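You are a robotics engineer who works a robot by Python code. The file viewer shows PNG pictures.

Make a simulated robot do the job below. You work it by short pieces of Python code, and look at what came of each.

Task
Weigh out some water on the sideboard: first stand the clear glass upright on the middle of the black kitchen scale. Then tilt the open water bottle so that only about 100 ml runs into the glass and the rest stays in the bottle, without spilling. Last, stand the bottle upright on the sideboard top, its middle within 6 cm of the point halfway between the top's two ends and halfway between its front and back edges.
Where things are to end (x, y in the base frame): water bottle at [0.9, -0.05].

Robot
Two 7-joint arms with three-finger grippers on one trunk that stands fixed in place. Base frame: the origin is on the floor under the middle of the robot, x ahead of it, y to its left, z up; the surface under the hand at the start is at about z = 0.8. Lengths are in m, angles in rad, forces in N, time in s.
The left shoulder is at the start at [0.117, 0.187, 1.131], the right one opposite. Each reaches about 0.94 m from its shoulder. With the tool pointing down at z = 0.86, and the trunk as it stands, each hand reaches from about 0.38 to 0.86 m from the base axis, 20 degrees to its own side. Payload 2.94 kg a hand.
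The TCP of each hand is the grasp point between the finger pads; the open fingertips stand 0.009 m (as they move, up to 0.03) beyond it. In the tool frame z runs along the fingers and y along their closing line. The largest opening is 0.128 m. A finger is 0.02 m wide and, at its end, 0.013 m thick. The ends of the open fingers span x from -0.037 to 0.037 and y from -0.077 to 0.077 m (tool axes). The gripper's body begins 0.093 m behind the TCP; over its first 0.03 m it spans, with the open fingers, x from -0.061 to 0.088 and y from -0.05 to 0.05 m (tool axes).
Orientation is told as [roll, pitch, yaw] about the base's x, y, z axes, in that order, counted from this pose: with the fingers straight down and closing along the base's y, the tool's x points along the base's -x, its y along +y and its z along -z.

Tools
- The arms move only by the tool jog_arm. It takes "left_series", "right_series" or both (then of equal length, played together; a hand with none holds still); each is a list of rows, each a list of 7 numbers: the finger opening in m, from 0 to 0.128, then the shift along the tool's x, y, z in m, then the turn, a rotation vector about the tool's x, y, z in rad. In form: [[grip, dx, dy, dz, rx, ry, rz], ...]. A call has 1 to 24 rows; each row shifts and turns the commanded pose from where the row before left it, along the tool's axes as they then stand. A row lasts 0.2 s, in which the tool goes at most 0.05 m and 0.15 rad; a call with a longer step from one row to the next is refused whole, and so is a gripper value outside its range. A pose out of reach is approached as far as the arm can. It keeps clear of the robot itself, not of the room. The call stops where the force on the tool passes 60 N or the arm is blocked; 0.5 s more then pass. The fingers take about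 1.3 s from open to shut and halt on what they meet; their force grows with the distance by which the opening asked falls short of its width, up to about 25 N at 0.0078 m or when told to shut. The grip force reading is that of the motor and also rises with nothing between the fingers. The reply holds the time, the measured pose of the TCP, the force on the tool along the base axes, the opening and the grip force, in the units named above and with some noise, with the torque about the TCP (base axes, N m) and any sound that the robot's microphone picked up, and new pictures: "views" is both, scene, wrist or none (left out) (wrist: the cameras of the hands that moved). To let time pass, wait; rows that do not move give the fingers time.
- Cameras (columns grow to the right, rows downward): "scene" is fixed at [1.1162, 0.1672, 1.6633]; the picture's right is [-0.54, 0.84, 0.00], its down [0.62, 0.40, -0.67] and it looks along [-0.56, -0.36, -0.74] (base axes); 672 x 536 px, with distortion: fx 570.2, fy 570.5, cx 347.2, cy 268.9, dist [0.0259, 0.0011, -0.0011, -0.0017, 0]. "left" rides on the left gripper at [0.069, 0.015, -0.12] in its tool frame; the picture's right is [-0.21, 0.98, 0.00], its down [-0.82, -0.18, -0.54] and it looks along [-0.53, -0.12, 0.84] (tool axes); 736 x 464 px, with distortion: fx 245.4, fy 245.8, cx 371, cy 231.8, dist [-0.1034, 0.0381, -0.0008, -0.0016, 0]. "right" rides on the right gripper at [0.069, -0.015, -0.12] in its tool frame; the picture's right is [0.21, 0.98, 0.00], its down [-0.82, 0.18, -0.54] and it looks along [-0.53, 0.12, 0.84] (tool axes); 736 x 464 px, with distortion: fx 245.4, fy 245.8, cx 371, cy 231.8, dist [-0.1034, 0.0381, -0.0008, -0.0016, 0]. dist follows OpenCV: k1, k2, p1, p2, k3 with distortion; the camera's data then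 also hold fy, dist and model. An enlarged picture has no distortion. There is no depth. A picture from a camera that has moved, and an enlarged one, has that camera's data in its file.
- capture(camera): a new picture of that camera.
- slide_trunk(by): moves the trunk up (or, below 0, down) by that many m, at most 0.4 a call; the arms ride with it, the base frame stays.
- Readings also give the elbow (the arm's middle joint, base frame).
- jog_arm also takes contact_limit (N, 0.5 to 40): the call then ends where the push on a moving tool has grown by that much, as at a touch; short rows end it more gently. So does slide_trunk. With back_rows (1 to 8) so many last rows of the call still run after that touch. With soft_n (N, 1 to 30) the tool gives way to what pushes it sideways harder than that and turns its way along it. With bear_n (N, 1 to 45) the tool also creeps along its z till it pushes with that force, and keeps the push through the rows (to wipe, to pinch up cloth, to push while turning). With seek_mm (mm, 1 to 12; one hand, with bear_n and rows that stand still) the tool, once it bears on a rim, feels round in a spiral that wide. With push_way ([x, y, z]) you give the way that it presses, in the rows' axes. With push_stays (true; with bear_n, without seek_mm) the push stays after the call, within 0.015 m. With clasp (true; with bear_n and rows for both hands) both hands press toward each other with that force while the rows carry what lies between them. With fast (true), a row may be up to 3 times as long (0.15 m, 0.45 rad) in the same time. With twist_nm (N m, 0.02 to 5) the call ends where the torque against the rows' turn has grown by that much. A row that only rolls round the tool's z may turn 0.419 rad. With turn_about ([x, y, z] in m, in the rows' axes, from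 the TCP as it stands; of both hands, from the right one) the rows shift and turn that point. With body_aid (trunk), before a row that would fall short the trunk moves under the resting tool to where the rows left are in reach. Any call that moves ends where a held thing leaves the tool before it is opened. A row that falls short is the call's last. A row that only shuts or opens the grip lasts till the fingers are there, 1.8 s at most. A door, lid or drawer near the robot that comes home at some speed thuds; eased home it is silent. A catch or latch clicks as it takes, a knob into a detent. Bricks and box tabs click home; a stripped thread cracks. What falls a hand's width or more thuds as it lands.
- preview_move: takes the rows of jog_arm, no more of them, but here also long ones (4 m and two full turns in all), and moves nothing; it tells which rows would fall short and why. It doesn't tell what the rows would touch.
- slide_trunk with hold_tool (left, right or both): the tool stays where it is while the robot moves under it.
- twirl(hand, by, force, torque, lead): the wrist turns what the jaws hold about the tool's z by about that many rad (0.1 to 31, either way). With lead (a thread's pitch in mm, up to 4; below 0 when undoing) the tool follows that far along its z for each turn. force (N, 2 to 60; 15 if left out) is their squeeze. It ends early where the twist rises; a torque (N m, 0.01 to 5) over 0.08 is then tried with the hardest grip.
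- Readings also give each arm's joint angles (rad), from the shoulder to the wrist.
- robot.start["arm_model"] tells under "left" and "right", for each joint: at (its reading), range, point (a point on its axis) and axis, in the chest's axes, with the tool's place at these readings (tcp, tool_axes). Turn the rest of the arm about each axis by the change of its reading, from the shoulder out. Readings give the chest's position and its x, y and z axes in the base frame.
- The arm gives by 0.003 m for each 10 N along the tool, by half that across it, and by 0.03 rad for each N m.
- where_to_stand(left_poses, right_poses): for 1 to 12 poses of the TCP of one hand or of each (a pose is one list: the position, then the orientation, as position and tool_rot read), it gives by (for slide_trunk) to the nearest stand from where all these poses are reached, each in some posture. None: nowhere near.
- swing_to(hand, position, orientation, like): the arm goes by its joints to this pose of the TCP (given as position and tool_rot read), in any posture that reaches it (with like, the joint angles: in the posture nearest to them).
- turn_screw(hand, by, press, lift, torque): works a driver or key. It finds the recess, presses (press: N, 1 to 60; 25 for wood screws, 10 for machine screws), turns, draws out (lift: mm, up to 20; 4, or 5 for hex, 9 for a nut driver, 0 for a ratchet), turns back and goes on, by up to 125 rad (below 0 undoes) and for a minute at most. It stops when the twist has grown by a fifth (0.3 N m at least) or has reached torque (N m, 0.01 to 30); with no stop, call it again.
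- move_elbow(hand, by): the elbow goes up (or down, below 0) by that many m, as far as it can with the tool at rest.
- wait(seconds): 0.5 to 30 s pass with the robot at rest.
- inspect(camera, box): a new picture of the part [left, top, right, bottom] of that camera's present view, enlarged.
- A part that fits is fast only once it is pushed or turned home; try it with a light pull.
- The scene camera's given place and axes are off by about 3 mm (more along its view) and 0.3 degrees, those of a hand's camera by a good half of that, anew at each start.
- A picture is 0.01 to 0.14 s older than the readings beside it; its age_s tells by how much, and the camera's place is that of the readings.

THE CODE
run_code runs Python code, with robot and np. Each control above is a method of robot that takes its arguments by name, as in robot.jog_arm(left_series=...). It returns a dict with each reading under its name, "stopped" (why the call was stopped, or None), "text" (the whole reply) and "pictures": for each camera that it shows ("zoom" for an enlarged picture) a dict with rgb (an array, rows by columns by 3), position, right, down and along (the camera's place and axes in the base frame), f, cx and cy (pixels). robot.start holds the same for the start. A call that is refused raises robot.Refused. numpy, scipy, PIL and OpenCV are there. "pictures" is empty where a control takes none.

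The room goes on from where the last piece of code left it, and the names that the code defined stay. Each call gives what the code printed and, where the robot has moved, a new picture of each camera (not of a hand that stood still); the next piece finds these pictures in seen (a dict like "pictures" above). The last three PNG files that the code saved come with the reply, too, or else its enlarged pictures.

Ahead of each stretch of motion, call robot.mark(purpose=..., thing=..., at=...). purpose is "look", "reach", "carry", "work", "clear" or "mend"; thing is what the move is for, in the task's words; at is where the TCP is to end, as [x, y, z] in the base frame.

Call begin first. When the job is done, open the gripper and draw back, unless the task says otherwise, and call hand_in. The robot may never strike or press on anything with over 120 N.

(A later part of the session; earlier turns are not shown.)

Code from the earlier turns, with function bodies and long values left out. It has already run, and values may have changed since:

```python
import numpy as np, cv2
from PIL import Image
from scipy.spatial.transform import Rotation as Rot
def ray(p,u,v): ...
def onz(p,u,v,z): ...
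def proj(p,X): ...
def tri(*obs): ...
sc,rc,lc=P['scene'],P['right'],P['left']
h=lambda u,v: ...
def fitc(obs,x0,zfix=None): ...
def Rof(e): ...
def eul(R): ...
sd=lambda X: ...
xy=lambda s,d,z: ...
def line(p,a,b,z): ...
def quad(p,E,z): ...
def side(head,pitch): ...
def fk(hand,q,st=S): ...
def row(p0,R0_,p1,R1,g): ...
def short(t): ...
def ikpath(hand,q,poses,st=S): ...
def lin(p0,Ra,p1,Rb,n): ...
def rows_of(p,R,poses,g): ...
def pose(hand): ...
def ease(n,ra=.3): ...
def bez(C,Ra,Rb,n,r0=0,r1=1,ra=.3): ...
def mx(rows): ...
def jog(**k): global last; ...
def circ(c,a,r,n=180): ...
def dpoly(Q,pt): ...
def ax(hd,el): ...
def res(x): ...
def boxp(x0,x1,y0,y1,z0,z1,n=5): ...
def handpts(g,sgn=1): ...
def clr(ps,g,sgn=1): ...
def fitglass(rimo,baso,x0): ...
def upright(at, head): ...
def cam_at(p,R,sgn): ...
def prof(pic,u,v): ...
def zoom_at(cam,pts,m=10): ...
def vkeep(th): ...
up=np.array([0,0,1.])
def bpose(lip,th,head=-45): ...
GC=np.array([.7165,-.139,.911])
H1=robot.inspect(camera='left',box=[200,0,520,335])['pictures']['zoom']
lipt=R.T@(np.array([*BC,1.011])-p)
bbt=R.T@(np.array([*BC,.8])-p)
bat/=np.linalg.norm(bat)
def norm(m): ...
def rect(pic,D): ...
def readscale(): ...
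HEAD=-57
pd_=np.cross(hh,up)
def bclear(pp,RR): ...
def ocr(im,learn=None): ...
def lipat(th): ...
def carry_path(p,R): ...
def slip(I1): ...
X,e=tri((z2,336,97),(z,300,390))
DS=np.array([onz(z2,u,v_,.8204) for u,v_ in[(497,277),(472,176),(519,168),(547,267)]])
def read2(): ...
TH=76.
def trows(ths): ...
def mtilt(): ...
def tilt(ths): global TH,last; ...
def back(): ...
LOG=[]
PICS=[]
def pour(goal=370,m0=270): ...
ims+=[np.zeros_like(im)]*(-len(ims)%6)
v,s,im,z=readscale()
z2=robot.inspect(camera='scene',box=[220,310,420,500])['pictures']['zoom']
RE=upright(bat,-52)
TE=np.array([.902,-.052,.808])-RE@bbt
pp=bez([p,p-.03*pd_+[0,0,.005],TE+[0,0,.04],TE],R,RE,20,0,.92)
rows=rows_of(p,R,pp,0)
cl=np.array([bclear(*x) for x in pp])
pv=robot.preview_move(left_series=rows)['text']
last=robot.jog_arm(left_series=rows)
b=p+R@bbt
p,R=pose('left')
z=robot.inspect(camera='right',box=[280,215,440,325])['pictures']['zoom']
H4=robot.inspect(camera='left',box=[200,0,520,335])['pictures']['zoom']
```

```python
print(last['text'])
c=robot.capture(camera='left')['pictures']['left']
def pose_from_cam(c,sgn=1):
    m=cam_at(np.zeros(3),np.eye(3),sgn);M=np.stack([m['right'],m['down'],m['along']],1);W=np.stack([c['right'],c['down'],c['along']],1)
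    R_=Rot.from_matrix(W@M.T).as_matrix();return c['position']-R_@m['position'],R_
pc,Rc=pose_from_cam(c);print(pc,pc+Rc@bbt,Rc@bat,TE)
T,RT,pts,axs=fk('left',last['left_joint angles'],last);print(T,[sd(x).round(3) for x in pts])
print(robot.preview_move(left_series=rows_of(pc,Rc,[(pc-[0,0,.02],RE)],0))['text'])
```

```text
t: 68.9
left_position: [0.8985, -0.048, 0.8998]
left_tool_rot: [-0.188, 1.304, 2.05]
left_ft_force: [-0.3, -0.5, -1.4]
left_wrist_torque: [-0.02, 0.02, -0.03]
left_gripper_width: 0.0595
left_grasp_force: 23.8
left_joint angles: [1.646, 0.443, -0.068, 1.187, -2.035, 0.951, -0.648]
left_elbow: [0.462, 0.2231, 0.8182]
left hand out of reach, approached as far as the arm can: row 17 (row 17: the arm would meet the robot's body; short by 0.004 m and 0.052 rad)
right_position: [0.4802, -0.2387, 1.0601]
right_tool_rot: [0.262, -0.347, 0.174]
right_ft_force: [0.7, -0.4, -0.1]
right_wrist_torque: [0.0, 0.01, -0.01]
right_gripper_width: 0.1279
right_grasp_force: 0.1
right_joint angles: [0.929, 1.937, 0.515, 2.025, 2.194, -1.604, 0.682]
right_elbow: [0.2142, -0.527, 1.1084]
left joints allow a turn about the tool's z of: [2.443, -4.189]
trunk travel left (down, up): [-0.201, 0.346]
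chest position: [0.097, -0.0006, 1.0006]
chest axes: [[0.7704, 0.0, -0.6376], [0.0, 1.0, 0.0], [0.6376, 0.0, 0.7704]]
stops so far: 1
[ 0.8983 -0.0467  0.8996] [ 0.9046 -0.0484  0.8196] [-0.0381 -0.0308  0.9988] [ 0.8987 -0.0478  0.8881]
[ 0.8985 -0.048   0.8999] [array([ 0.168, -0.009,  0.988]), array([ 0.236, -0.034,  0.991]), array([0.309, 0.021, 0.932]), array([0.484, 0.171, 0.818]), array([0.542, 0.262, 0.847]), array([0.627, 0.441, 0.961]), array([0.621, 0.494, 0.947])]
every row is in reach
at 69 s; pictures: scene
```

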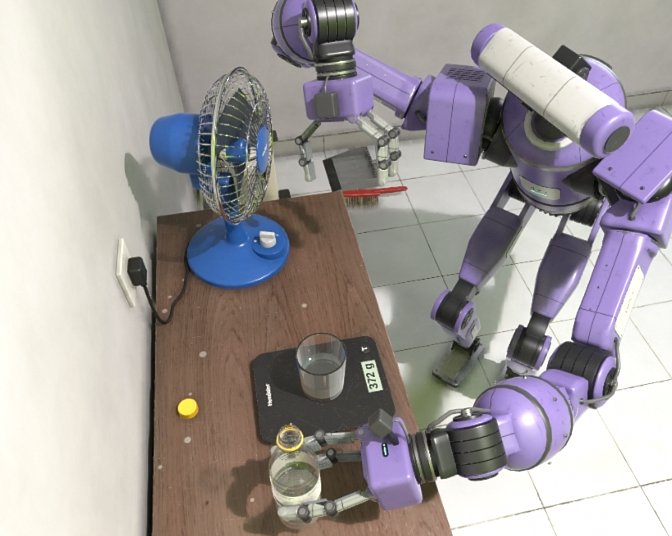

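```python
p,R=pose('left')
RE=upright(bat,-50);TE=np.array([.902,-.051,.807])-RE@bbt
robot.mark(purpose='carry',thing='water bottle',at=(TE-[0,0,.007]).tolist())
last=robot.jog_arm(left_series=rows_of(p,R,bez([p,TE],R,RE,4),0),contact_limit=4)
p,R=pose('left');b=p+R@bbt;print(last['stopped'],b,R@bat,last['left_ft_force'],[l for l in last['text'].split('\n') if 'reach' in l])
if last['stopped'] is None and mtilt()<1.5:
    D_=b[2]-.7985
    ps=[(p-[0,0,D_*w],RE) for w in(.25,.5,.7,.82,.92,1)]
    jog(left_series=rows_of(p,R,ps,0),contact_limit=3)
p,R=pose('left');print(p+R@bbt,R@bat)
z=robot.inspect(camera='right',box=[280,215,440,325])['pictures']['zoom'];Image.fromarray(z['rgb']).save('a.png')
```

```text
None [ 0.9008 -0.051   0.8064] [-0.001   0.0004  1.    ] [0.7, 0.2, -1.7] []
t: 71.5
left_position: [0.8982, -0.0467, 0.8802]
left_tool_rot: [0.0, 1.308, 2.268]
left_ft_force: [-0.9, -0.5, -0.1]
left_wrist_torque: [-0.03, 0.03, 0.05]
left_gripper_width: 0.0595
left_grasp_force: 24.4
left_joint angles: [1.611, 0.428, -0.068, 1.199, -2.063, 0.918, -0.592]
left_elbow: [0.4563, 0.2221, 0.8044]
right_position: [0.48, -0.2388, 1.0601]
right_tool_rot: [0.262, -0.347, 0.174]
right_ft_force: [-0.2, 0.2, 0.3]
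right_wrist_torque: [0.0, 0.01, 0.0]
right_gripper_width: 0.1279
right_grasp_force: 0.1
right_joint angles: [0.929, 1.937, 0.515, 2.025, 2.194, -1.604, 0.682]
right_elbow: [0.2142, -0.527, 1.1084]
left joints allow a turn about the tool's z of: [2.443, -4.189]
trunk travel left (down, up): [-0.201, 0.346]
chest position: [0.0967, -0.0006, 1.0006]
chest axes: [[0.7706, 0.0, -0.6374], [0.0, 1.0, 0.0], [0.6374, 0.0, 0.7706]]
stops so far: 1
[ 0.9017 -0.0508  0.8001] [-0.0006  0.0007  1.    ]
at 72 s; pictures: scene, left, a.png
```

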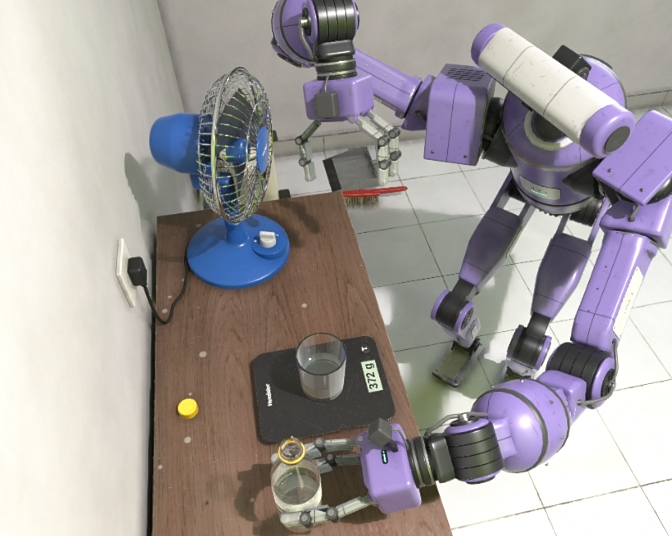

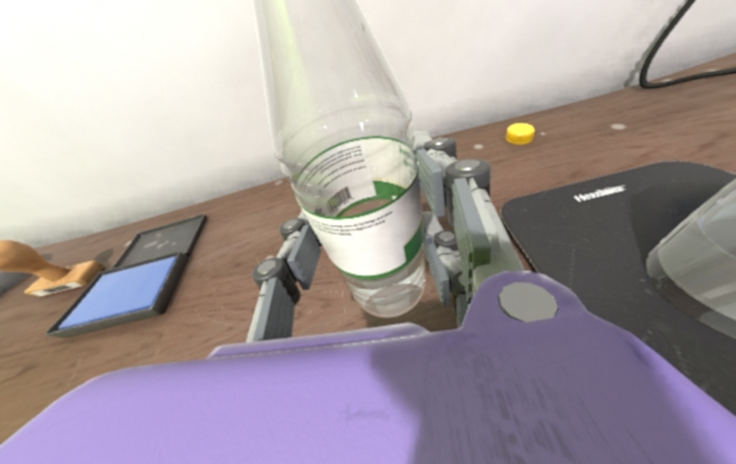

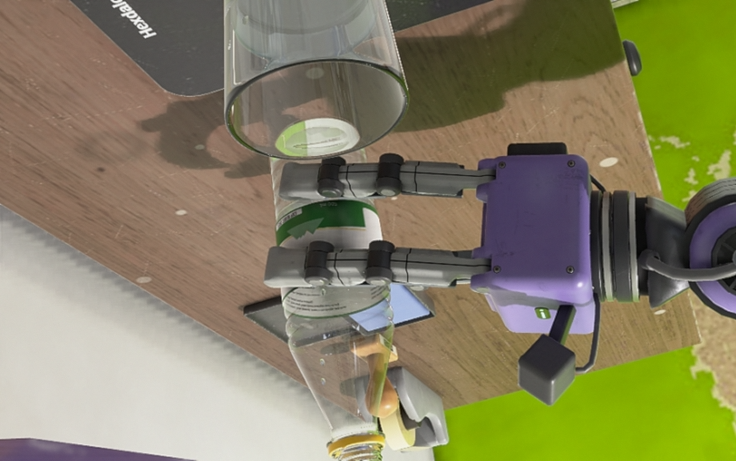

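```python
p,R=pose('left')
E=p-.15*R[:,2]+[0,0,.03]
ps=bez([p,p-.08*R[:,2],E],R,R,9);rows=rows_of(p,R,ps,.11);print(robot.preview_move(left_series=rows)['text'])
robot.mark(purpose='clear',thing='water bottle',at=E.tolist())
last=robot.jog_arm(left_series=[[.11,0,0,0,0,0,0]]);print(last['left_gripper_width'],last['stopped'])
if last['left_gripper_width']>.1: jog(left_series=rows)
z=robot.inspect(camera='scene',box=[170,315,440,536])['pictures']['zoom']
im=z['rgb'].copy();cv2.polylines(im,[proj(z,circ(np.array([.9,-.05,.8]),up,.06)).astype(np.int32)],False,(255,0,0),1)
cv2.polylines(im,[proj(z,circ(np.array([.9,-.05,1.011]),up,.0135)).astype(np.int32)],False,(255,0,0),1);Image.fromarray(im).save('a.png')
v,s,im,z2=readscale();print(v);Image.fromarray(z2['rgb']).save('b.png')
Image.fromarray(np.hstack([sc['rgb'][:,100:460],robot.capture(camera='scene')['pictures']['scene']['rgb'][:,100:460]])).save('c.png')
```

```text
every row is in reach
0.1095 None
t: 75.0
left_position: [0.8036, 0.0647, 0.9471]
left_tool_rot: [0.002, 1.31, 2.271]
left_ft_force: [0.4, -0.4, 0.6]
left_wrist_torque: [-0.01, -0.02, 0.02]
left_gripper_width: 0.1095
left_grasp_force: 0.0
left_joint angles: [1.426, 0.642, 0.072, 1.662, -1.981, 1.152, -0.363]
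left_elbow: [0.4162, 0.3206, 0.7865]
right_position: [0.48, -0.2387, 1.0602]
right_tool_rot: [0.262, -0.347, 0.174]
right_ft_force: [-0.4, -1.5, 0.4]
right_wrist_torque: [0.0, -0.03, 0.0]
right_gripper_width: 0.1279
right_grasp_force: 0.1
right_joint angles: [0.929, 1.939, 0.515, 2.025, 2.194, -1.604, 0.682]
right_elbow: [0.2156, -0.5279, 1.1105]
left joints allow a turn about the tool's z of: [2.793, -3.316]
trunk travel left (down, up): [-0.201, 0.346]
chest position: [0.0968, -0.0006, 1.0004]
chest axes: [[0.7704, 0.0, -0.6375], [0.0, 1.0, 0.0], [0.6375, 0.0, 0.7704]]
stops so far: 1
372
at 75 s; pictures: scene, left, a.png, b.png, c.png
```

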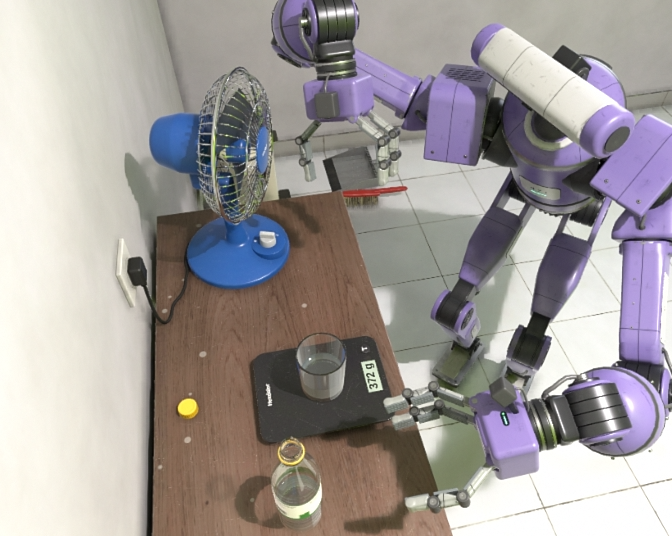

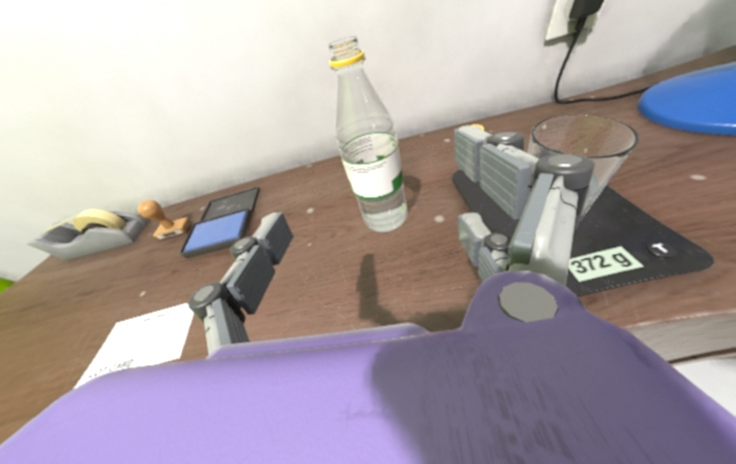

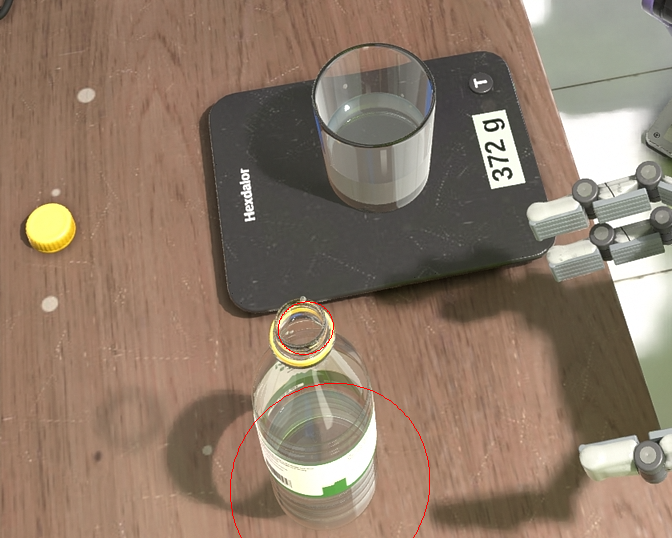

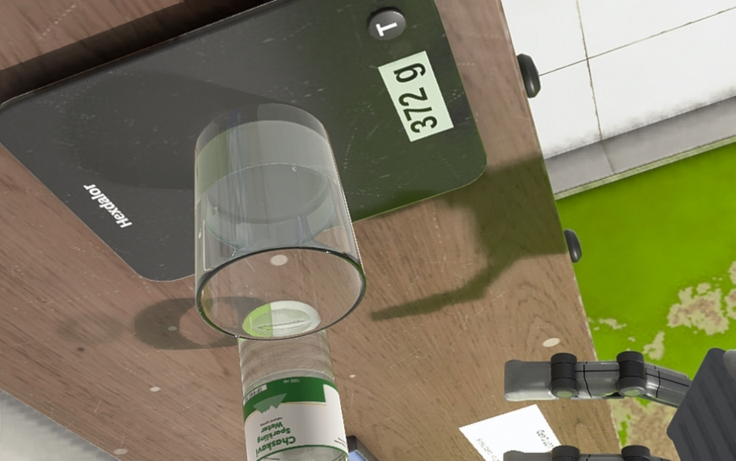

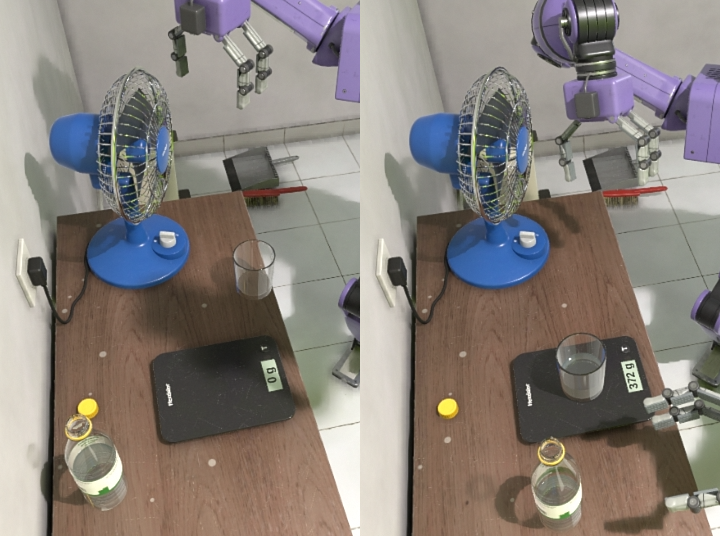

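Request:
hand_in()

```text
Handed in.
```

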